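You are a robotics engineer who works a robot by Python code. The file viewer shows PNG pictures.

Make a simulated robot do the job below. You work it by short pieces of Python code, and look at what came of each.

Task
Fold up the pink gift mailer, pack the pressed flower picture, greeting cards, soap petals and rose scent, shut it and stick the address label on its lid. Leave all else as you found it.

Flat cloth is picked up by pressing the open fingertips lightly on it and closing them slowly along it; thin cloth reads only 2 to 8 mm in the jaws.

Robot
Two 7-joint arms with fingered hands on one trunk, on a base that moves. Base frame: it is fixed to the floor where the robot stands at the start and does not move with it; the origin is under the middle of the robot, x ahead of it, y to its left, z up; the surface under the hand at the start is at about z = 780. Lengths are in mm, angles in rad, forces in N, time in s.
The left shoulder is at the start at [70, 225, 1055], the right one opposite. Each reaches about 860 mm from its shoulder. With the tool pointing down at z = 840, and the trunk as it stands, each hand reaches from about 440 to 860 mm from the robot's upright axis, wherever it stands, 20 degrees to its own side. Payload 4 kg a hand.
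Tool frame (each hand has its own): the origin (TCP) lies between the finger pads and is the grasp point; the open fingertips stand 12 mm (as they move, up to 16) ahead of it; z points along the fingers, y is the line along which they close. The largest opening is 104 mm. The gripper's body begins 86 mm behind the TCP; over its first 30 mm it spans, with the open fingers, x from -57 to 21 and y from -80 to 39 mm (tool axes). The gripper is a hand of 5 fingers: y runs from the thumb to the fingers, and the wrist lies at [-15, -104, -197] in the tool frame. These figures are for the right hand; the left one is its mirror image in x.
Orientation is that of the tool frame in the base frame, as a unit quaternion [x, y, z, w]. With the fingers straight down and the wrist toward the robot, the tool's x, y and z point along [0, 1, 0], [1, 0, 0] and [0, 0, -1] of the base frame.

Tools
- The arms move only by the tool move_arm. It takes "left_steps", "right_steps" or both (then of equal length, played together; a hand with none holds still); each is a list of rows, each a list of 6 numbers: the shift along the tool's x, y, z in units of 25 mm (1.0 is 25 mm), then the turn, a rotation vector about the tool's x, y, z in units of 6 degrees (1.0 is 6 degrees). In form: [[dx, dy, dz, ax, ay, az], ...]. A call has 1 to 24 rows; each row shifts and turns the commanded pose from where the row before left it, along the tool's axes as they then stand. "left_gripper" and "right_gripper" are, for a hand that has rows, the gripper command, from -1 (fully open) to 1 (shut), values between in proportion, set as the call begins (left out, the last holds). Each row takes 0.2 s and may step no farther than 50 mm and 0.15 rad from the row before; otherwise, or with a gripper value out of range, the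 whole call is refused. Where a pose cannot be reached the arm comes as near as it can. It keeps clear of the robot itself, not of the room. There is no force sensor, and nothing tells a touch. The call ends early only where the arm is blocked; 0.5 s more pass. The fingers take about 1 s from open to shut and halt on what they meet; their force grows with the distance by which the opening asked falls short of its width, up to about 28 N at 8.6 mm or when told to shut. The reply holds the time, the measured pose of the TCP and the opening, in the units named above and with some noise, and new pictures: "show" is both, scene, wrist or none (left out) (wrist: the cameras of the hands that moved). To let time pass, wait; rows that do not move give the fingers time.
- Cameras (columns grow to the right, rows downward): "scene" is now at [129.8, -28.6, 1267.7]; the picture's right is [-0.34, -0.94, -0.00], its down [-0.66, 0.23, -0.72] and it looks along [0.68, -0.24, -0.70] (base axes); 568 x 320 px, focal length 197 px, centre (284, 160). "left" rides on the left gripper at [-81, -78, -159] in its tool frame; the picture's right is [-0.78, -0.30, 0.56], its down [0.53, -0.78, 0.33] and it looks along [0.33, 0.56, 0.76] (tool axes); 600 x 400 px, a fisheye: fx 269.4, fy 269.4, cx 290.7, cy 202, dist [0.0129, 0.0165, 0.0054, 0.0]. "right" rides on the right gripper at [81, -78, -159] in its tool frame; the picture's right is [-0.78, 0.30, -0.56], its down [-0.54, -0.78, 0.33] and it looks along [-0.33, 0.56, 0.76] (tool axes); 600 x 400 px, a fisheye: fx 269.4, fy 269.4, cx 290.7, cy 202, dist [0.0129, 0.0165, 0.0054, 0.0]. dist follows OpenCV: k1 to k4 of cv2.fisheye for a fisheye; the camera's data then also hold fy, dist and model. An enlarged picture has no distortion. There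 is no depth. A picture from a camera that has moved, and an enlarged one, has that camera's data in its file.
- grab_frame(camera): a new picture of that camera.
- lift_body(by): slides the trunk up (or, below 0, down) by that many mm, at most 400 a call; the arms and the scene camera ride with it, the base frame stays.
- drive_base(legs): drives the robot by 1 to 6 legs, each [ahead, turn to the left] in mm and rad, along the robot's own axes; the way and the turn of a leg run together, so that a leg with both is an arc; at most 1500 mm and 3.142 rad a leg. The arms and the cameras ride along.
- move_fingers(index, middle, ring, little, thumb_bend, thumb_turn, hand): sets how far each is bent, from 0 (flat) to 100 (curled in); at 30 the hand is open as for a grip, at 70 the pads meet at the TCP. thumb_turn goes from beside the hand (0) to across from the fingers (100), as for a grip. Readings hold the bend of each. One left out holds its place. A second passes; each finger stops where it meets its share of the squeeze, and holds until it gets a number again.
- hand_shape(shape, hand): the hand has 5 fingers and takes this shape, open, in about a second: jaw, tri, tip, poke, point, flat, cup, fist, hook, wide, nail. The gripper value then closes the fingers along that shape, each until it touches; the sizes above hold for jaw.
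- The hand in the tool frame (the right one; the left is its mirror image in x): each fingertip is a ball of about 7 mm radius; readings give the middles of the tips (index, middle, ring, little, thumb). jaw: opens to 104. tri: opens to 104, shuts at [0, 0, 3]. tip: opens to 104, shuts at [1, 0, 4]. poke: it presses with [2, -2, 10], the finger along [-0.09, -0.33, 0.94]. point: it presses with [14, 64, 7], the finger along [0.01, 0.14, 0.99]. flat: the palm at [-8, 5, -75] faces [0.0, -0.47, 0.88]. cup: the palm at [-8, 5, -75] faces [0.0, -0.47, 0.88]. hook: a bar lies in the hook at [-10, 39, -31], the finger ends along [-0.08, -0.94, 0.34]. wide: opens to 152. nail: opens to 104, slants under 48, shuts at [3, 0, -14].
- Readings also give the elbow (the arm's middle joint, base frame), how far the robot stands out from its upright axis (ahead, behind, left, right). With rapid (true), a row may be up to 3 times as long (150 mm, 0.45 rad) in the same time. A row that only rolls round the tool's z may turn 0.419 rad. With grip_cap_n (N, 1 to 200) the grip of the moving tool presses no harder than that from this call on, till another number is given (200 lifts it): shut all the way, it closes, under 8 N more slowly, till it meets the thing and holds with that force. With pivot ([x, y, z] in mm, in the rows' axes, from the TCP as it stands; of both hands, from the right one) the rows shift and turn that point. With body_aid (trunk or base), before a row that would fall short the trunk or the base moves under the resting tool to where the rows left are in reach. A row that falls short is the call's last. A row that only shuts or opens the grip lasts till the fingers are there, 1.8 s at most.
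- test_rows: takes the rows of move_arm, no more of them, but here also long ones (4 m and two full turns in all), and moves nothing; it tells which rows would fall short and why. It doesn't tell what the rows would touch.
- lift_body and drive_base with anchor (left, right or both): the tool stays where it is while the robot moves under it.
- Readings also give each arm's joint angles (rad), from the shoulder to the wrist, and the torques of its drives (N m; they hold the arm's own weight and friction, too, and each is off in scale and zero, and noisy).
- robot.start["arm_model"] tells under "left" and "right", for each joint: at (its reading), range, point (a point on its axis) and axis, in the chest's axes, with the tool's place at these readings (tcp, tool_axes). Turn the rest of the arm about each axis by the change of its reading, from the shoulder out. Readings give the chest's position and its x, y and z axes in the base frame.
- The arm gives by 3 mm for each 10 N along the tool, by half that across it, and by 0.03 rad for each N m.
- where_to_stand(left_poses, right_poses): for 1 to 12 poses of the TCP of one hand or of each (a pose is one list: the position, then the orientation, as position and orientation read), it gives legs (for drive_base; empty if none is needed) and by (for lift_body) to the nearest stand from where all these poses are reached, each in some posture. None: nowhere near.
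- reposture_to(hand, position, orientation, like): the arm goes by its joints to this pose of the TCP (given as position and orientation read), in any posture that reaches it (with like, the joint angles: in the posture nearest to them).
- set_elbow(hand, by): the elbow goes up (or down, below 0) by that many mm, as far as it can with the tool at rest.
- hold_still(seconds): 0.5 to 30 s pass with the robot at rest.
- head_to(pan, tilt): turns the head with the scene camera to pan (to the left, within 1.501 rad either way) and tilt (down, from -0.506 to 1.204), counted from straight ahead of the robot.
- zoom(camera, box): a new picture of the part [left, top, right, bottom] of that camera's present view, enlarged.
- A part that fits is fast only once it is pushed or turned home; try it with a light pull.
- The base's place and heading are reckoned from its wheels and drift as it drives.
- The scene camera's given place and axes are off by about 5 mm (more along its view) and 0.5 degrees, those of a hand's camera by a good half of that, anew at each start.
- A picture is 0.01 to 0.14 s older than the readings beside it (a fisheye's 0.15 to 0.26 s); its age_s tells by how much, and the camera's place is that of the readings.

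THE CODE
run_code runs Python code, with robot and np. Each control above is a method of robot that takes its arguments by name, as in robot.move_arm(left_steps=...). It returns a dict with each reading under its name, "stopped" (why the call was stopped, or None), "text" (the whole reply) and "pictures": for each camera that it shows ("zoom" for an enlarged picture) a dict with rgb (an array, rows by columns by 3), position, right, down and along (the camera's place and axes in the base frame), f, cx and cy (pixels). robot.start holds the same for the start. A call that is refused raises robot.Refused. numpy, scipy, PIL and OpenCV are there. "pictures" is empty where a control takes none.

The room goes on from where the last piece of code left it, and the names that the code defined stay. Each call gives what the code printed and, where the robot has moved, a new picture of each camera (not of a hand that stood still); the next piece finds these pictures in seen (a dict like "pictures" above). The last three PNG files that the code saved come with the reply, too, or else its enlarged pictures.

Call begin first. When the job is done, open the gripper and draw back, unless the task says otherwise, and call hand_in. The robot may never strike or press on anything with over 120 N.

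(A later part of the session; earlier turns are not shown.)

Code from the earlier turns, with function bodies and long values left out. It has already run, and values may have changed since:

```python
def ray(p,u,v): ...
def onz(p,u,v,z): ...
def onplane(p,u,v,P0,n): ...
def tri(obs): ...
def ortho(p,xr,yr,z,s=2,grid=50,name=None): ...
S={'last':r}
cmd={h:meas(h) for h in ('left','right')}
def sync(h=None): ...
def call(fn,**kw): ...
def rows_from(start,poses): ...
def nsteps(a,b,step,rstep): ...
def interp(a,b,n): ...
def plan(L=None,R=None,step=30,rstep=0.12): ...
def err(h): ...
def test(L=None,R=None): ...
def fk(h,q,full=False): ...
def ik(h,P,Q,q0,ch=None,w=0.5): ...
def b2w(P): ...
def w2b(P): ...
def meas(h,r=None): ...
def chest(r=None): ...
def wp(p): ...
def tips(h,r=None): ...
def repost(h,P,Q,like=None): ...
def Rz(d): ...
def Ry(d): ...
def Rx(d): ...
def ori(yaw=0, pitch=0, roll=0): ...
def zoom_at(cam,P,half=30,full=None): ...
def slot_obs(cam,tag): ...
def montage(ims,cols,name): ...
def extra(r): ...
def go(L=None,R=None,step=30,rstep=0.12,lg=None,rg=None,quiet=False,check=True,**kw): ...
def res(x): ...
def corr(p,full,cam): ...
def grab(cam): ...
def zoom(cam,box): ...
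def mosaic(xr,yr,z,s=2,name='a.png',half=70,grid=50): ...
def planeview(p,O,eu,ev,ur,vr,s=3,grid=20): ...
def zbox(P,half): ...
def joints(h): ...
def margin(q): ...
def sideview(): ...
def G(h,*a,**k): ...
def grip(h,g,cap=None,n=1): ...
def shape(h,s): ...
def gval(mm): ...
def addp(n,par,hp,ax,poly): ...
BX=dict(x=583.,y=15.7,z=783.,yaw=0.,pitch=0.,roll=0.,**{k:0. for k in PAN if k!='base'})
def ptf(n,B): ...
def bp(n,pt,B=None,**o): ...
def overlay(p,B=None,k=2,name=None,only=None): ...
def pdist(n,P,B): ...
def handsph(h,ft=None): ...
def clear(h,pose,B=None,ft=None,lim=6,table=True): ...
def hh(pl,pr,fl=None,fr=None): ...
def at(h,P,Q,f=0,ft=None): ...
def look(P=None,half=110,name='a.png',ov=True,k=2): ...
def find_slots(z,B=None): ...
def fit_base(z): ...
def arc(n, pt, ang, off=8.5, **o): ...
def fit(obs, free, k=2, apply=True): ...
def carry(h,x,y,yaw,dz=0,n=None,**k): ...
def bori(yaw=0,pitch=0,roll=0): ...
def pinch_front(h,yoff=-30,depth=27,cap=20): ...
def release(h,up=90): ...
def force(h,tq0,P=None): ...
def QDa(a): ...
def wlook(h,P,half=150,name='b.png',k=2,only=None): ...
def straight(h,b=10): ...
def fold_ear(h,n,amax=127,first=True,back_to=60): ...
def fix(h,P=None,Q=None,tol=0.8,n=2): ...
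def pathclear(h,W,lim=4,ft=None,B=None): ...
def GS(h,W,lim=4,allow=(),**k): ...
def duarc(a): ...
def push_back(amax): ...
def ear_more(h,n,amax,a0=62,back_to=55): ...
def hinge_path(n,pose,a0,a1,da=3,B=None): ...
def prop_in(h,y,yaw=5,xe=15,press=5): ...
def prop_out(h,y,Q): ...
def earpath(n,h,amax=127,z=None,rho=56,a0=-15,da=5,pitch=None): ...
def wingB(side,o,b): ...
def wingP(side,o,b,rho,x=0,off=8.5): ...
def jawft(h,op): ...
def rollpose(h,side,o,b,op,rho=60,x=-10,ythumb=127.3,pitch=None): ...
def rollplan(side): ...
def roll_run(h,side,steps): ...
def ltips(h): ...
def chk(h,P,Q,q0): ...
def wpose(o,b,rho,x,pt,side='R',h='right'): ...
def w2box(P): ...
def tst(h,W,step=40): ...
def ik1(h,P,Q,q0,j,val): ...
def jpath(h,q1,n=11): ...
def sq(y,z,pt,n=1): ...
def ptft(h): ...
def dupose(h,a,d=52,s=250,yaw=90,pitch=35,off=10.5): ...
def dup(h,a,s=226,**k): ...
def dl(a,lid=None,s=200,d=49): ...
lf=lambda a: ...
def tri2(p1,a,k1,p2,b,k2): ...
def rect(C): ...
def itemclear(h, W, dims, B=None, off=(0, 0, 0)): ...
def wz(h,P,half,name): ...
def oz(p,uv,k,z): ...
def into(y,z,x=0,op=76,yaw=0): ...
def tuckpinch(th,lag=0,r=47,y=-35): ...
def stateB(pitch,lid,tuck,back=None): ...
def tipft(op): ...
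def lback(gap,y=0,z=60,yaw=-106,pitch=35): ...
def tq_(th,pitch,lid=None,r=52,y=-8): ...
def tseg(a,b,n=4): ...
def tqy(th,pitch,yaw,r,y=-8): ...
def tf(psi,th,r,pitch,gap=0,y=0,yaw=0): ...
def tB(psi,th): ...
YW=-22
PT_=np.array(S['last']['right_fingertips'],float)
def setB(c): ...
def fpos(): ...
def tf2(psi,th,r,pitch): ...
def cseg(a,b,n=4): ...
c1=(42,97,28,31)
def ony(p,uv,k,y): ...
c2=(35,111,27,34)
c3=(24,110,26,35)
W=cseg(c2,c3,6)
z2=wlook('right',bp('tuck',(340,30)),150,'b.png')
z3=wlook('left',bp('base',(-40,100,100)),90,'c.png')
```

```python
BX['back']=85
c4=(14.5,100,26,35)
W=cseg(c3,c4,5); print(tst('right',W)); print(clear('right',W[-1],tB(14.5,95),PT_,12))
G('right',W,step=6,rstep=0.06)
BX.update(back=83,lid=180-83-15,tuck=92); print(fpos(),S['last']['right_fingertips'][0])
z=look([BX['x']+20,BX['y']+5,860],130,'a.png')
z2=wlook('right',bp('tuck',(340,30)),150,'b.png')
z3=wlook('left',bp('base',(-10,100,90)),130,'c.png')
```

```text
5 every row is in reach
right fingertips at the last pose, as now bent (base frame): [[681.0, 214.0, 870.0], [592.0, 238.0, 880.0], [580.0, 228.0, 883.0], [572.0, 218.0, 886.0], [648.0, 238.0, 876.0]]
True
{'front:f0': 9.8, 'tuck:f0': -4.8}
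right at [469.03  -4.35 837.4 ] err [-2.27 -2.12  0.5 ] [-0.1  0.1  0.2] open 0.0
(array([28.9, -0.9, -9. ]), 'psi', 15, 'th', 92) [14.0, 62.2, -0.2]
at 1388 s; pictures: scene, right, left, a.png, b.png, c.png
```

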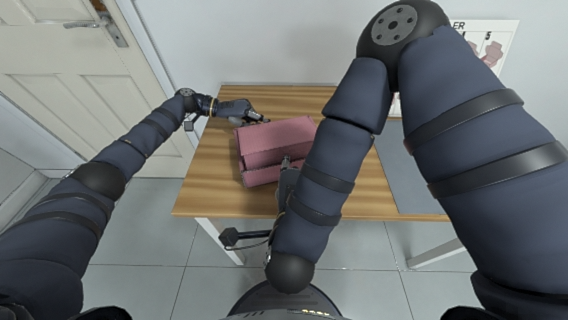

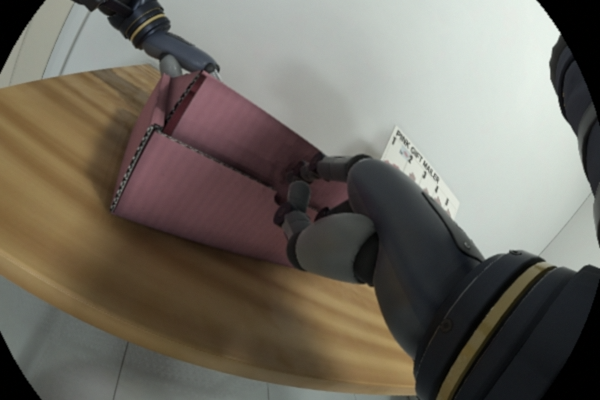

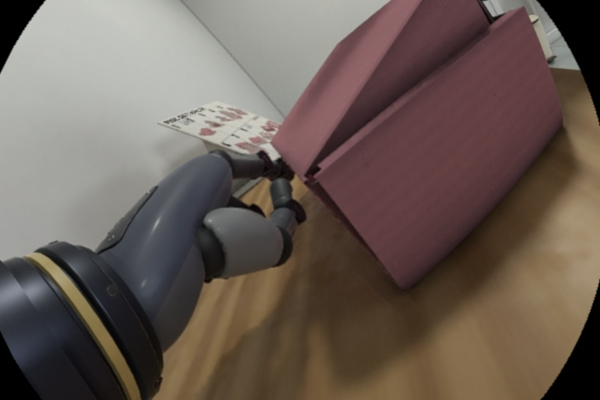

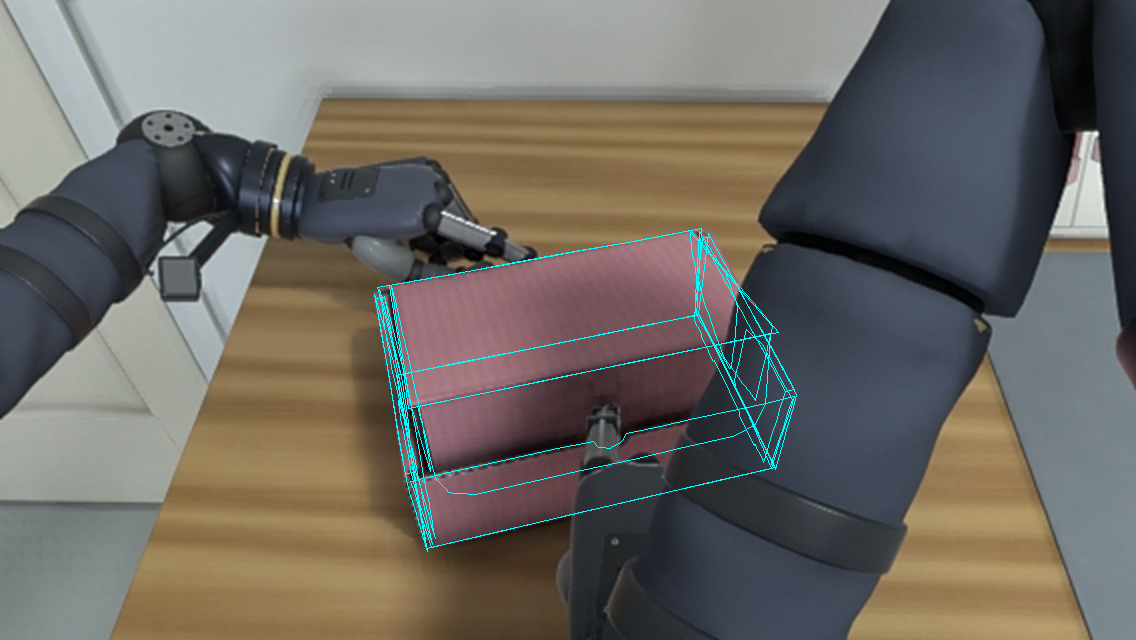

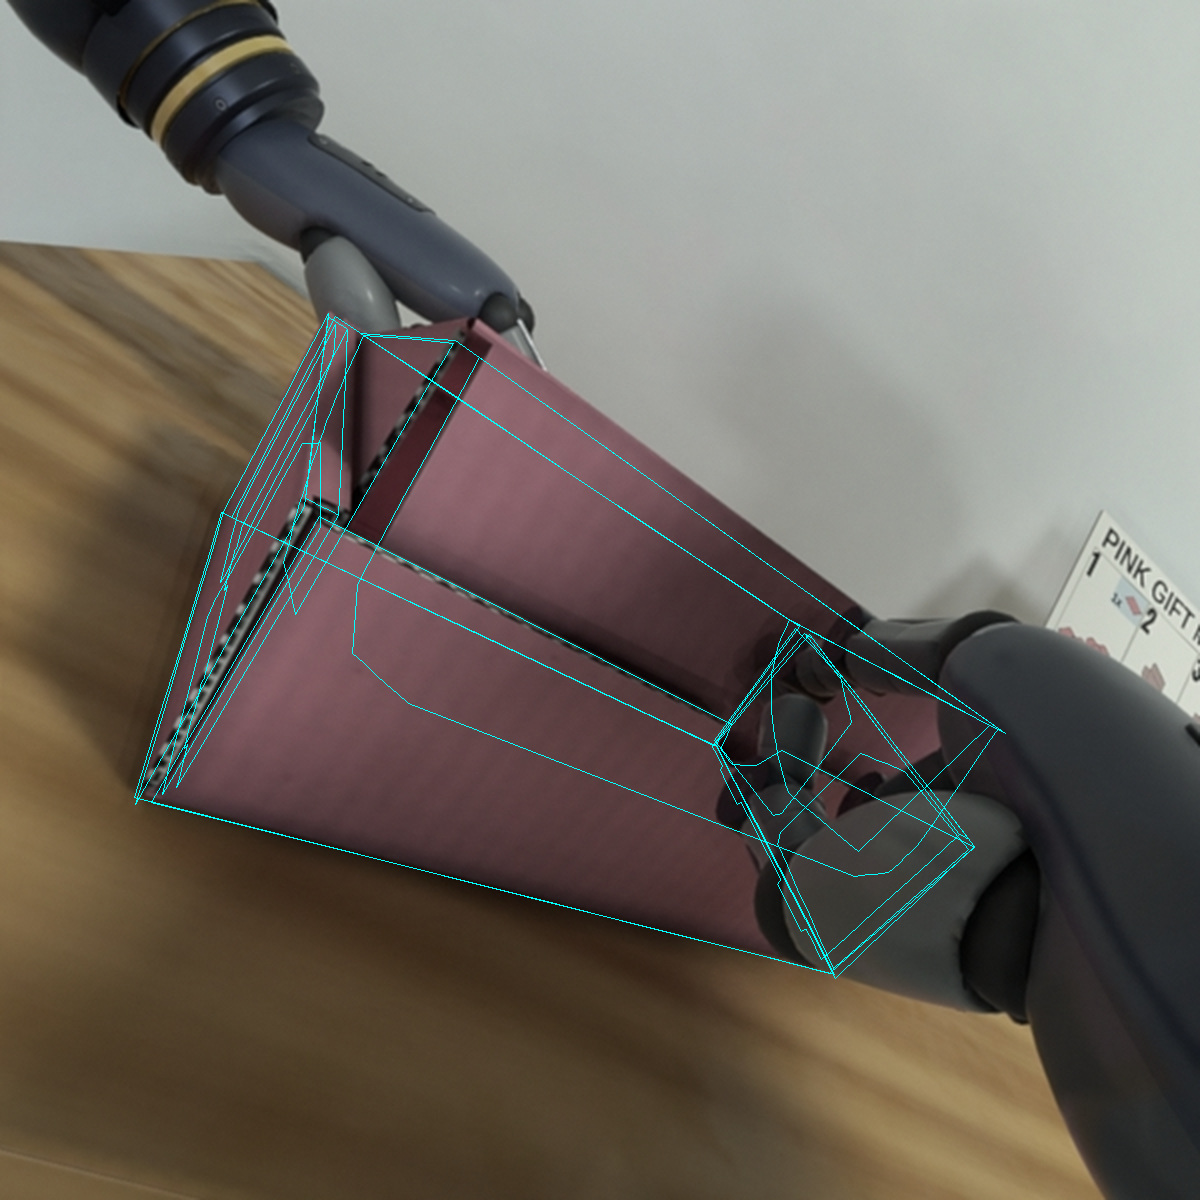

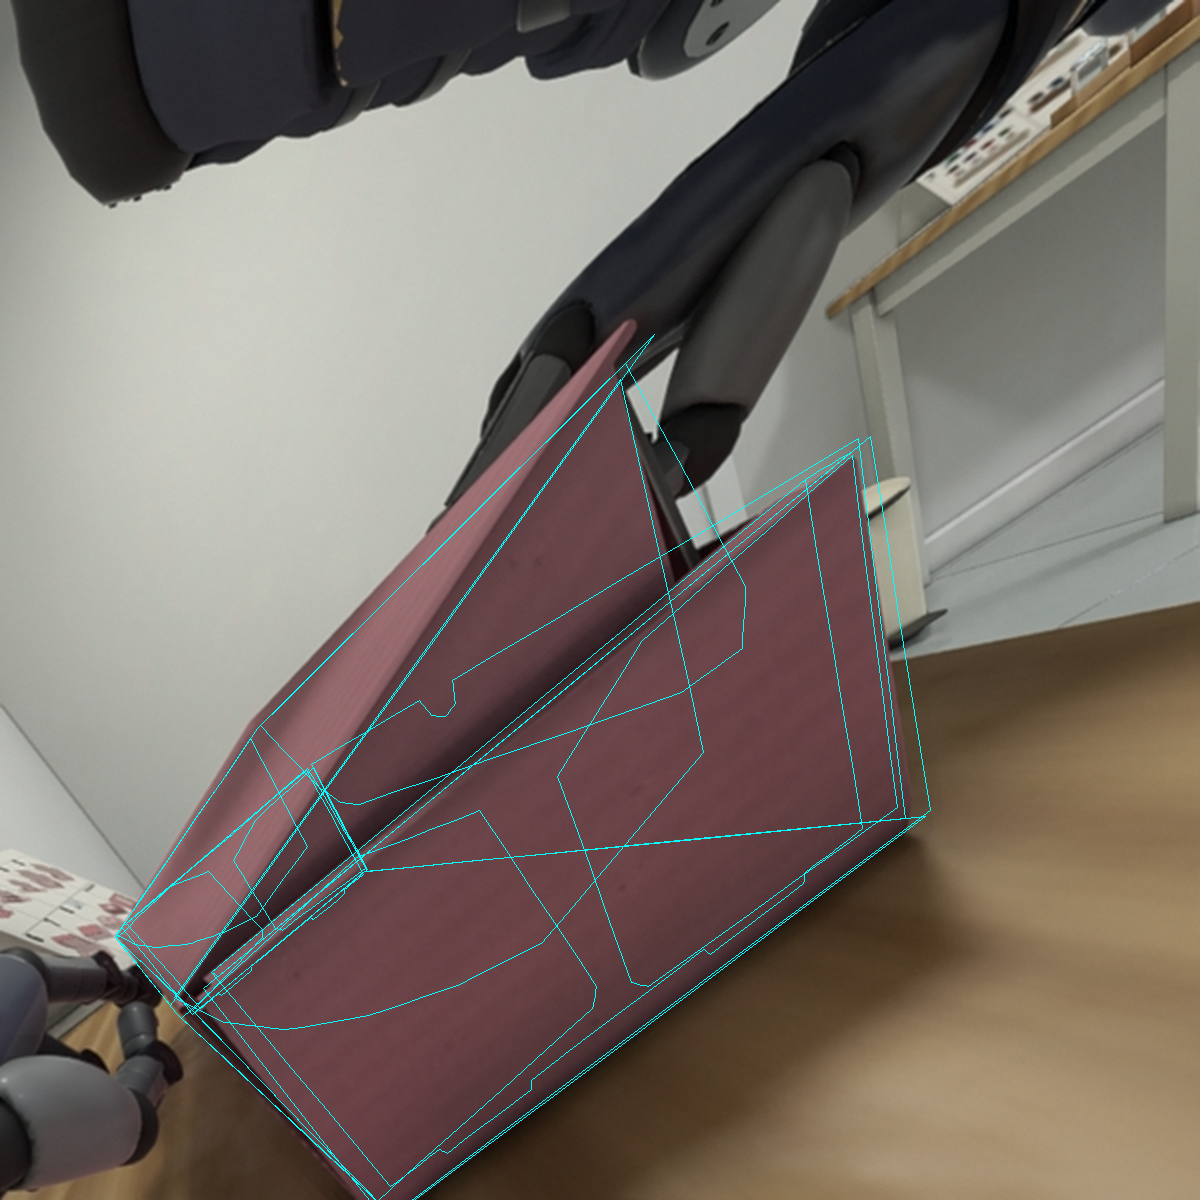

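```python
RB=Rz(BX['yaw'])
def ftb(h): 
    p=meas(h); return w2box(p[0]+p[1].apply(np.array(S['last'][h+'_fingertips'][0])))
print(ftb('right'))
P0,Q0=cmd['right']
W=[(P0+RB.apply([-1,0,-5]),Q0),(P0+RB.apply([-5,0,-7]),Q0),(P0+RB.apply([-10,0,-6]),Q0),(P0+RB.apply([-14,0,-3]),Q0)]
print(tst('right',W))
G('right',W,step=3,rstep=0.06)
print(ftb('right'))
z=look([BX['x']+20,BX['y']+5,860],130,'a.png')
z2=wlook('right',bp('tuck',(340,30)),150,'b.png')
z3=wlook('left',bp('base',(-10,100,90)),130,'c.png')
```

```text
[-74.65  -0.95  90.13]
4 right hand would fall short: row 3, 4 (row 3: the arm would meet the robot's body; short by 3.0 mm and 0.0 rad; the last pose is in reach with the trunk moved by 100.0 mm; with body_aid the robot looks for a place from which the rows are in reach)
right fingertips at the last pose, as now bent (base frame): [[668.0, 217.0, 869.0], [578.0, 240.0, 877.0], [566.0, 229.0, 880.0], [558.0, 220.0, 883.0], [635.0, 240.0, 873.0]]
False
right at [464.41  -4.55 831.3 ] err [ 6.52  1.71 -2.6 ] [-0.13  0.56  0.33] open 96.2
[-78.84   0.24  83.61]
at 1390 s; pictures: scene, right, a.png, b.png, c.png
```

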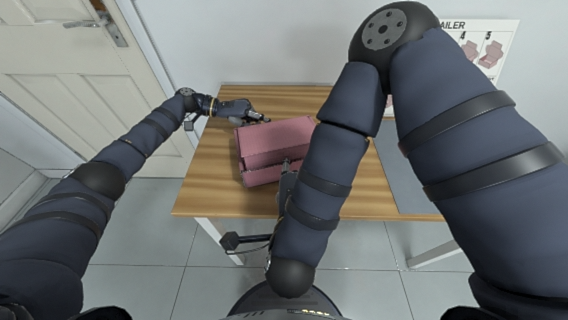

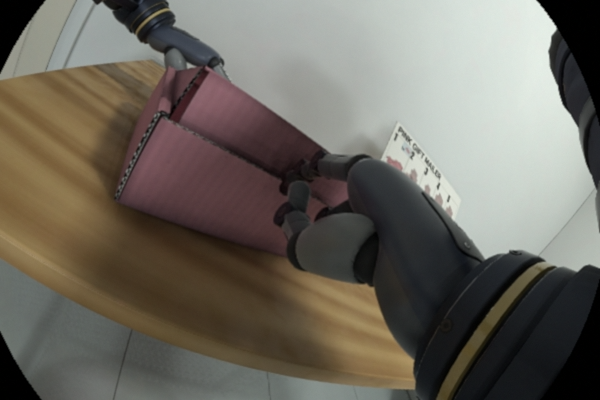

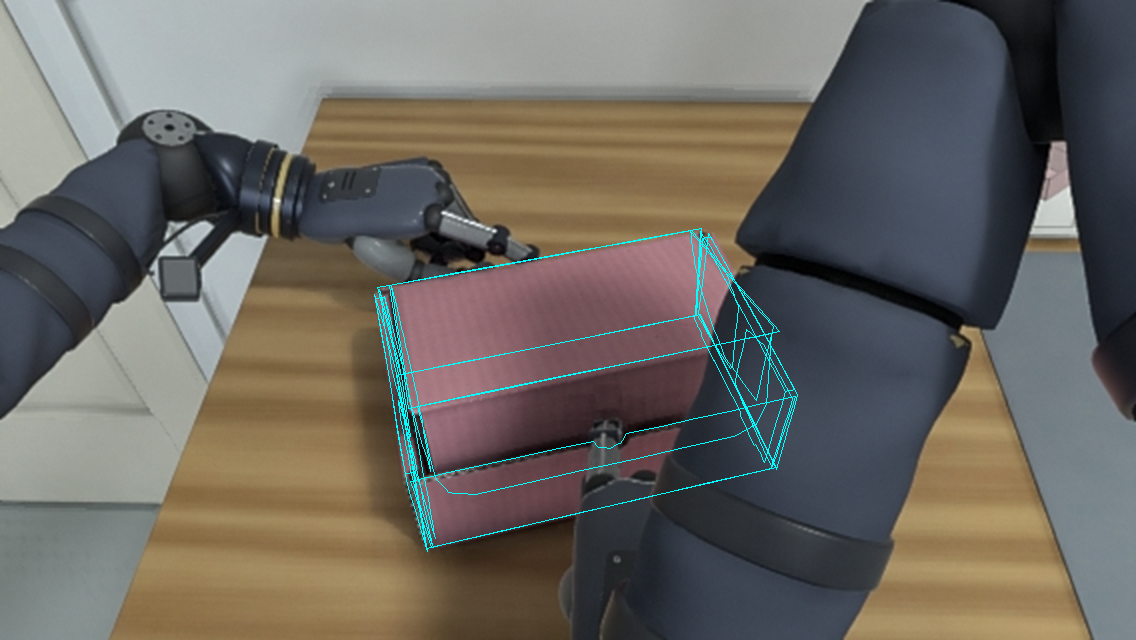

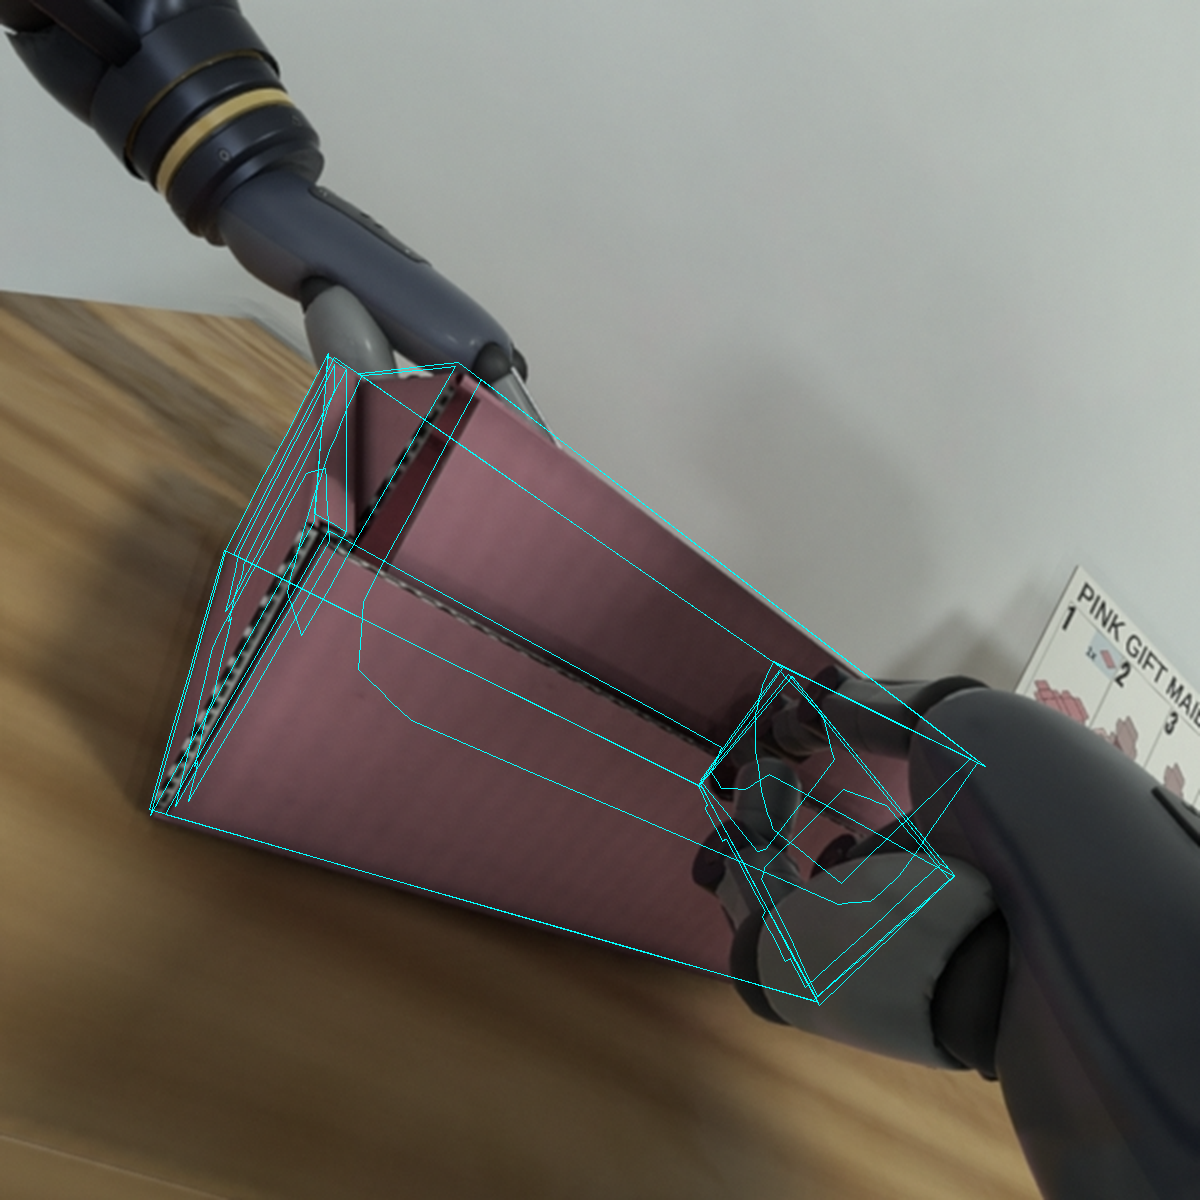

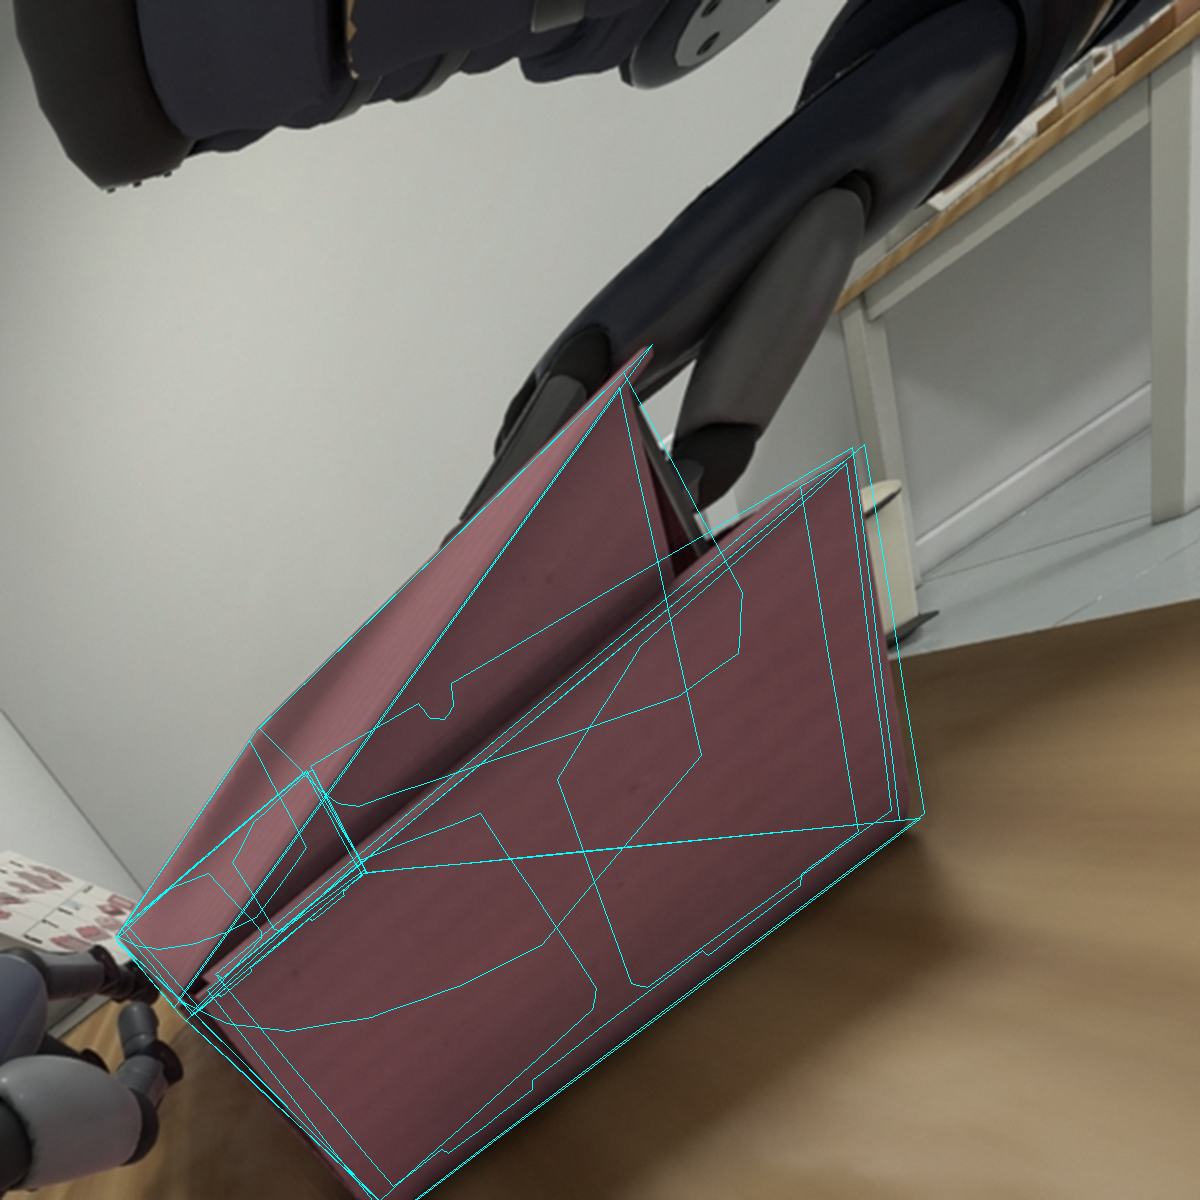

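```python
sync('right')
def fb(x,y,z,pitch,yaw=YW,h='right'): return at(h,bp('base',(x,y,z)),bori(yaw,pitch),ft=ptft(h))
W=[fb(-81,0,85,31),fb(-85,0,87,27),fb(-90,0,90,23),fb(-92,0,98,20)]
ok=tst('right',W); print(pathclear('right',W,6))
if ok:
    G('right',W,step=3,rstep=0.04)
    print(ftb('right'))
    z=look([BX['x']+20,BX['y']+5,860],130,'a.png')
    z3=wlook('left',bp('base',(-10,100,90)),130,'c.png')
```

```text
4 every row is in reach
right fingertips at the last pose, as now bent (base frame): [[662.0, 217.0, 880.0], [576.0, 238.0, 911.0], [565.0, 227.0, 915.0], [558.0, 217.0, 918.0], [630.0, 239.0, 895.0]]
{'front:f0': 4.0, 'tuck:f0': 5.2}
right at [442.56  -8.61 859.5 ] err [-2.16 -0.62 -0.29] [ 0.1  -0.04 -0.41] open 96.2
[-94.42  -0.93  98.01]
at 1393 s; pictures: scene, right, left, a.png, c.png
```

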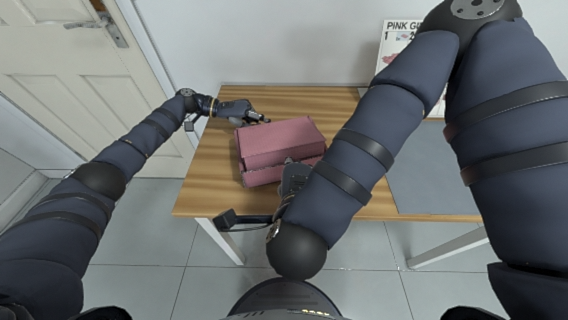

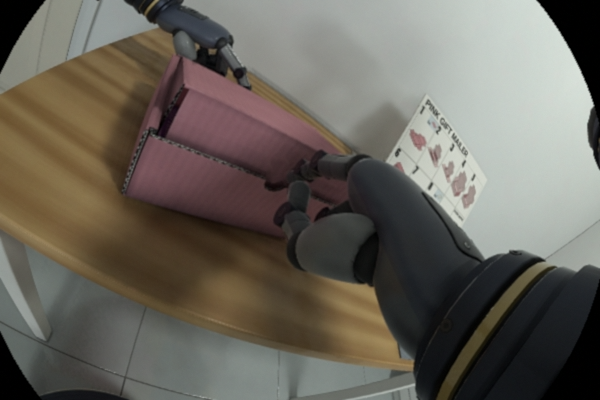

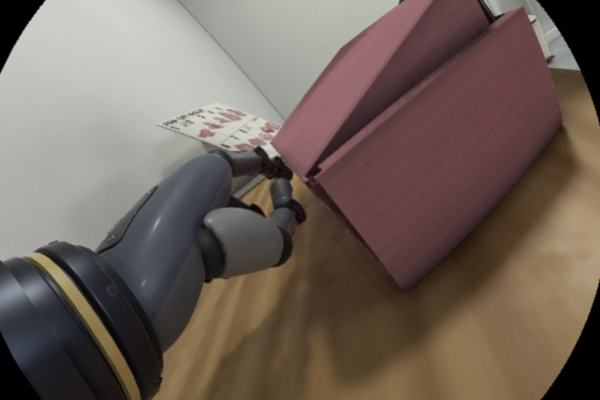

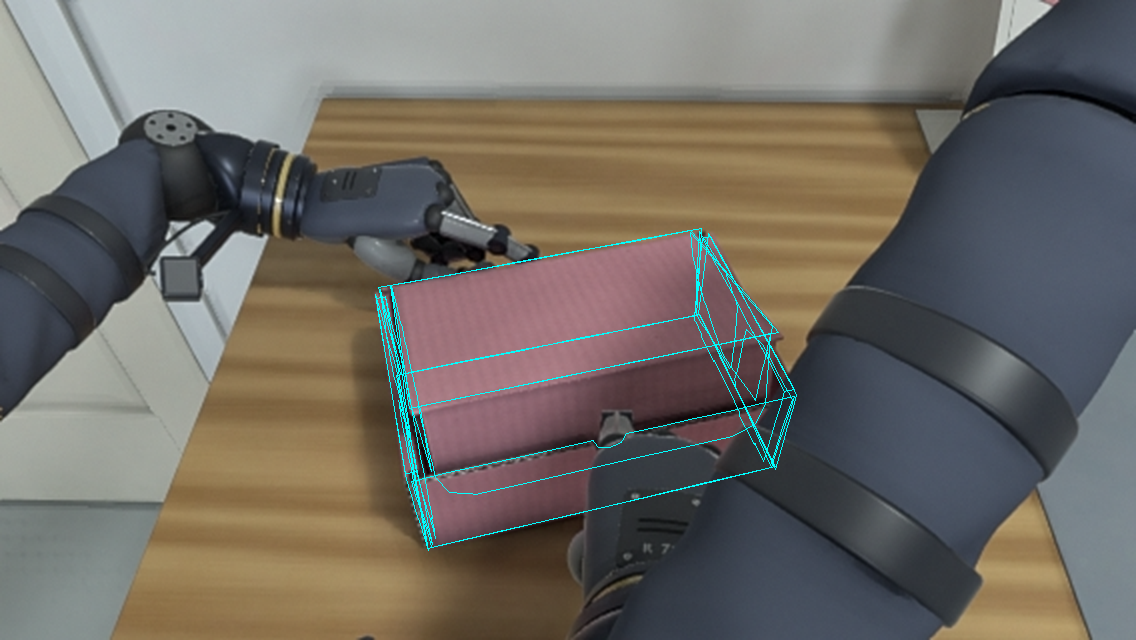

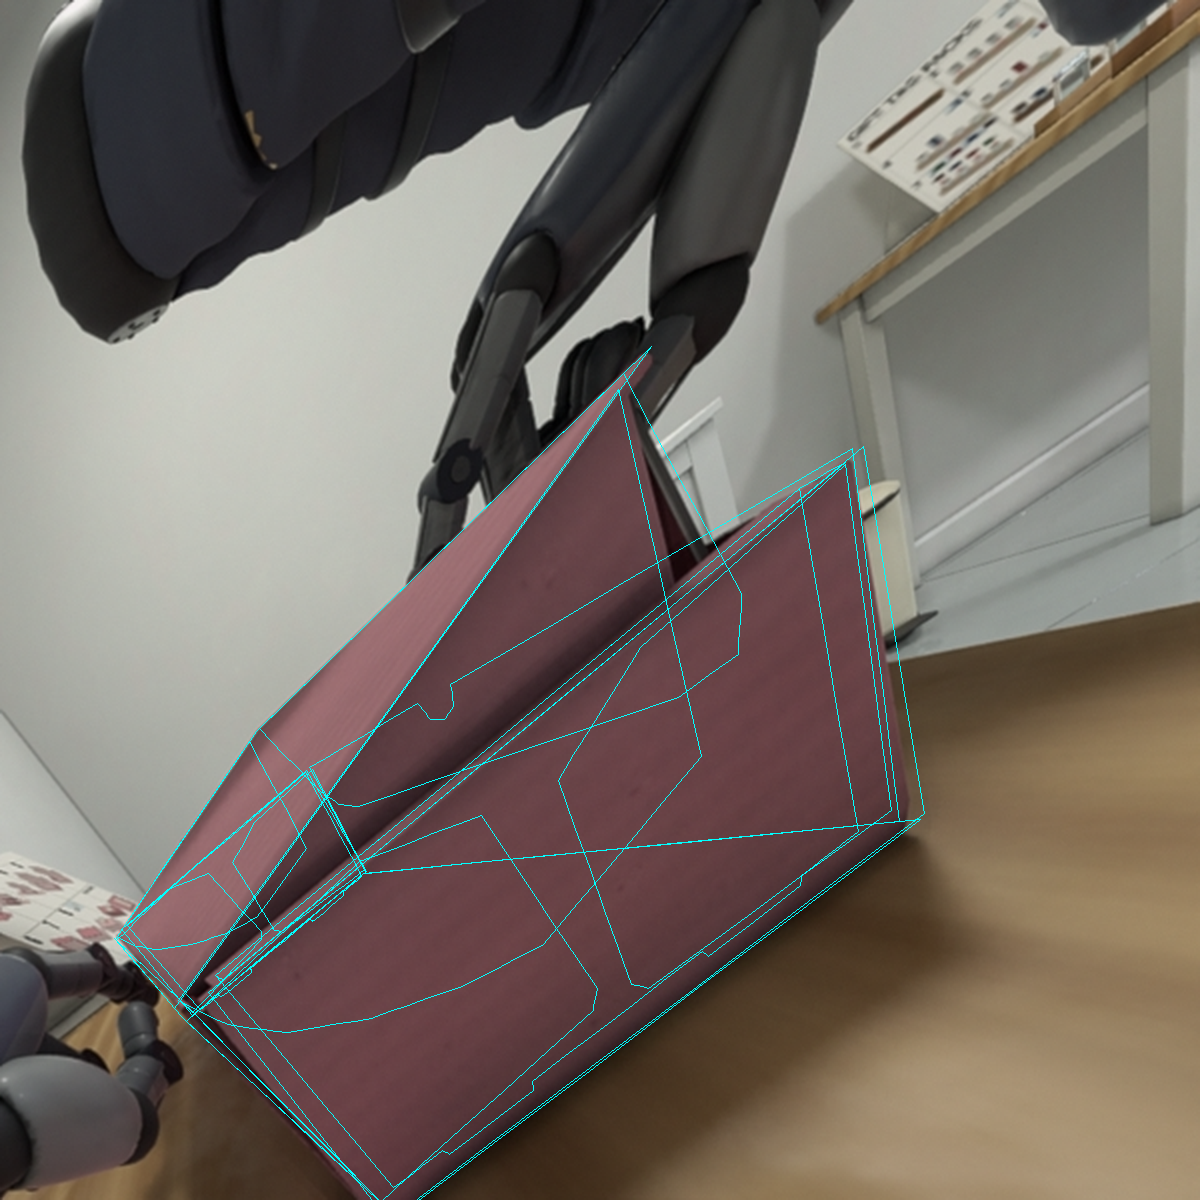

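```python
BX.update(lid=180-83-14.3,tuck=88)
W=[fb(-88,0,125,18),fb(-70,0,150,18),fb(-40,-30,175,18,-10),fb(0,-150,190,20,10)]
ok=tst('right',W); print(pathclear('right',W,6))
if ok:
    GS('right',W,step=15,rstep=0.08)
    z=look([BX['x'],BX['y'],850],70,'a.png',ov=False)
    z2=wlook('right',bp('base',(0,-80,80)),110,'b.png')
```

```text
8 every row is in reach
right fingertips at the last pose, as now bent (base frame): [[733.0, 55.0, 973.0], [649.0, 28.0, 1003.0], [645.0, 13.0, 1007.0], [644.0, 1.0, 1011.0], [694.0, 58.0, 987.0]]
{}
right at [ 587.63 -156.41  951.8 ] err [-2.14 -1.1   0.01] [ 0.02 -0.22 -0.35] open 96.2
at 1397 s; pictures: scene, right, a.png, b.png
```

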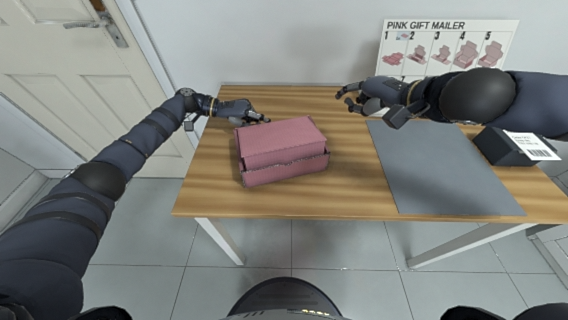

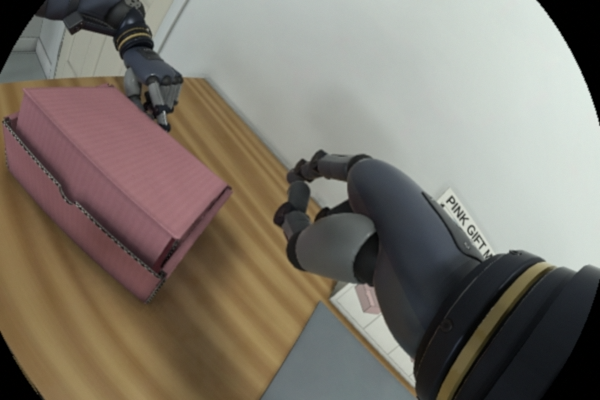

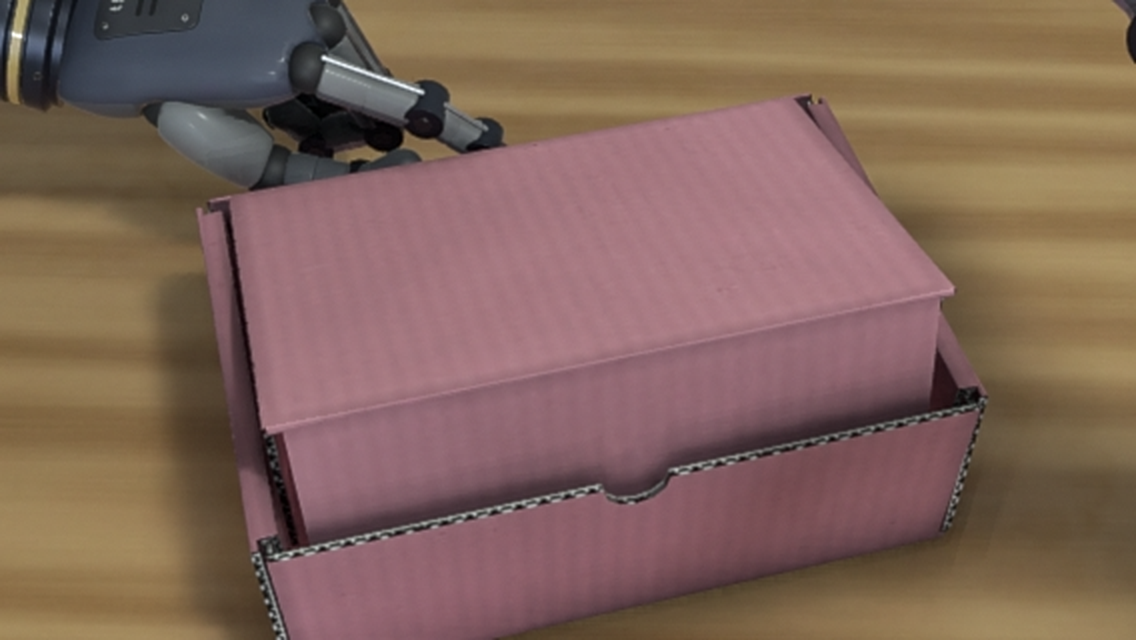

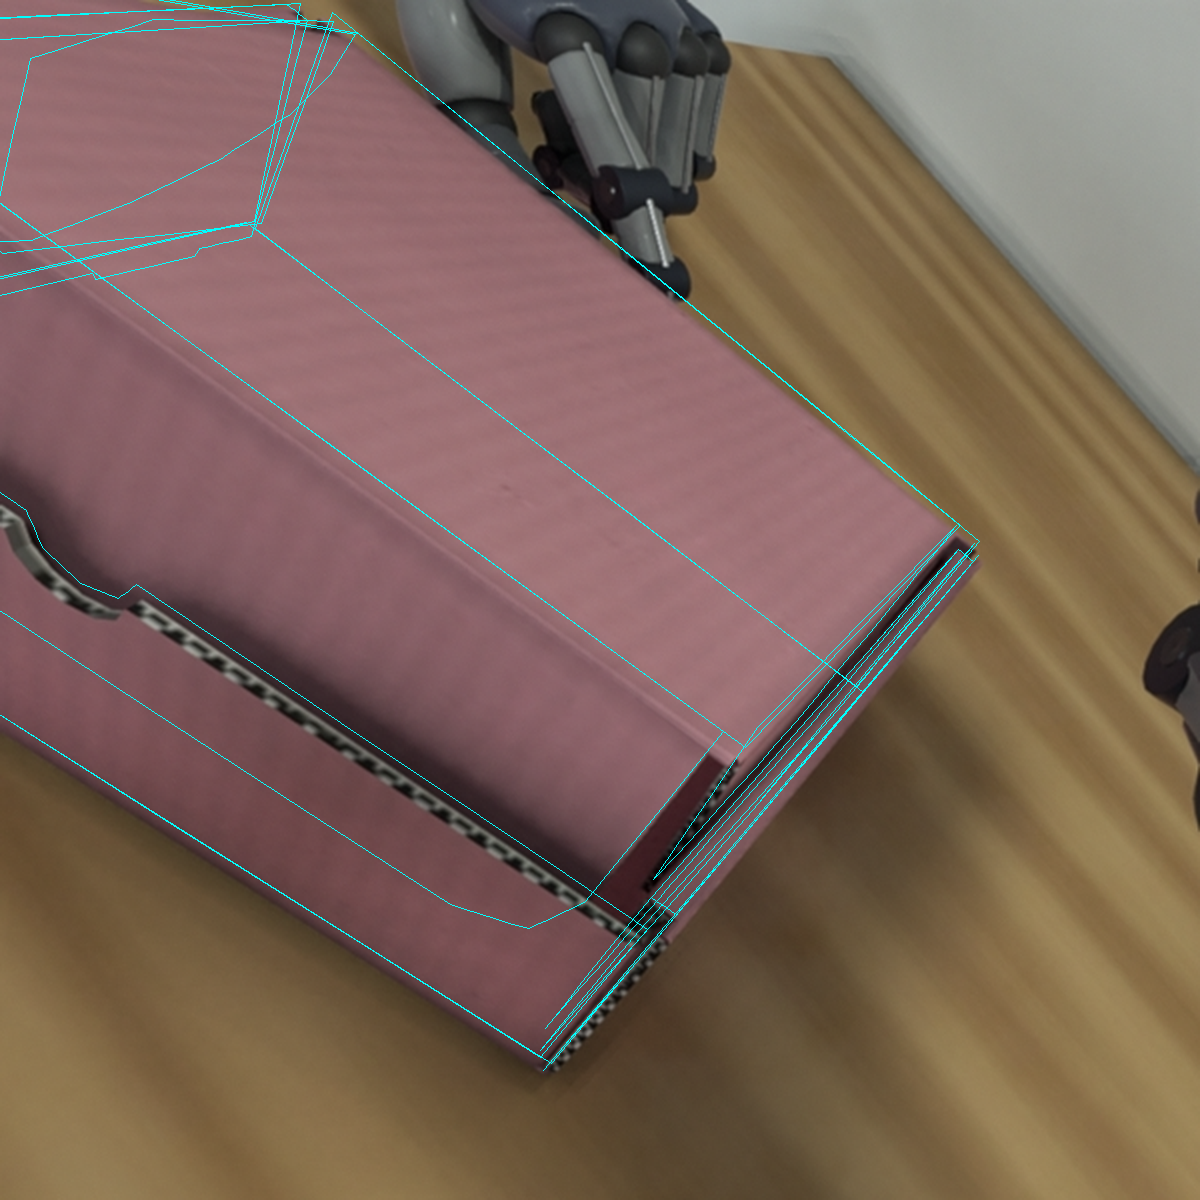

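```python
def lp(psi,gap=0,u=282,y=0,pitch=20,yaw=-10):
    return at('right',bp('lid',(u,y,-(8.5+gap)),dict(BX,lid=180-BX['back']-psi)),bori(yaw,pitch),ft=PT_)
W=[lp(14.3,45,y=-40),lp(14.3,10)]
ok=tst('right',W+[lp(0)]); print(pathclear('right',W,6))
if ok:
    GS('right',W,step=20,rstep=0.08); fix('right')
    tq0=np.array(S['last']['right_joint torques'])
    G('right',[lp(14.3),lp(10),lp(5)],step=4)
    print(ftb('right'),force('right',tq0))
    BX['lid']=180-BX['back']-5
    z=look([BX['x'],BX['y'],850],90,'a.png',ov=False)
    z2=wlook('right',bp('base',(-40,30,80)),130,'b.png')
    z3=wlook('left',bp('base',(-10,100,70)),130,'c.png')
```

```text
8 every row is in reach
right fingertips at the last pose, as now bent (base frame): [[710.0, 210.0, 868.0], [622.0, 213.0, 899.0], [613.0, 200.0, 902.0], [608.0, 189.0, 906.0], [674.0, 226.0, 883.0]]
{}
right at [501.74  -1.57 888.9 ] err [-0.6   1.72  0.24] [-0.13 -0.31 -0.19] open 96.2
right at [495.06  -5.76 856.5 ] err [-0.28 -0.37 -2.24] [ 0.11 -0.08  0.02] open 0.0
[-42.36   0.15  95.5 ] [-2.77 -0.86  0.2 ]
at 1403 s; pictures: scene, right, a.png, b.png, c.png
```

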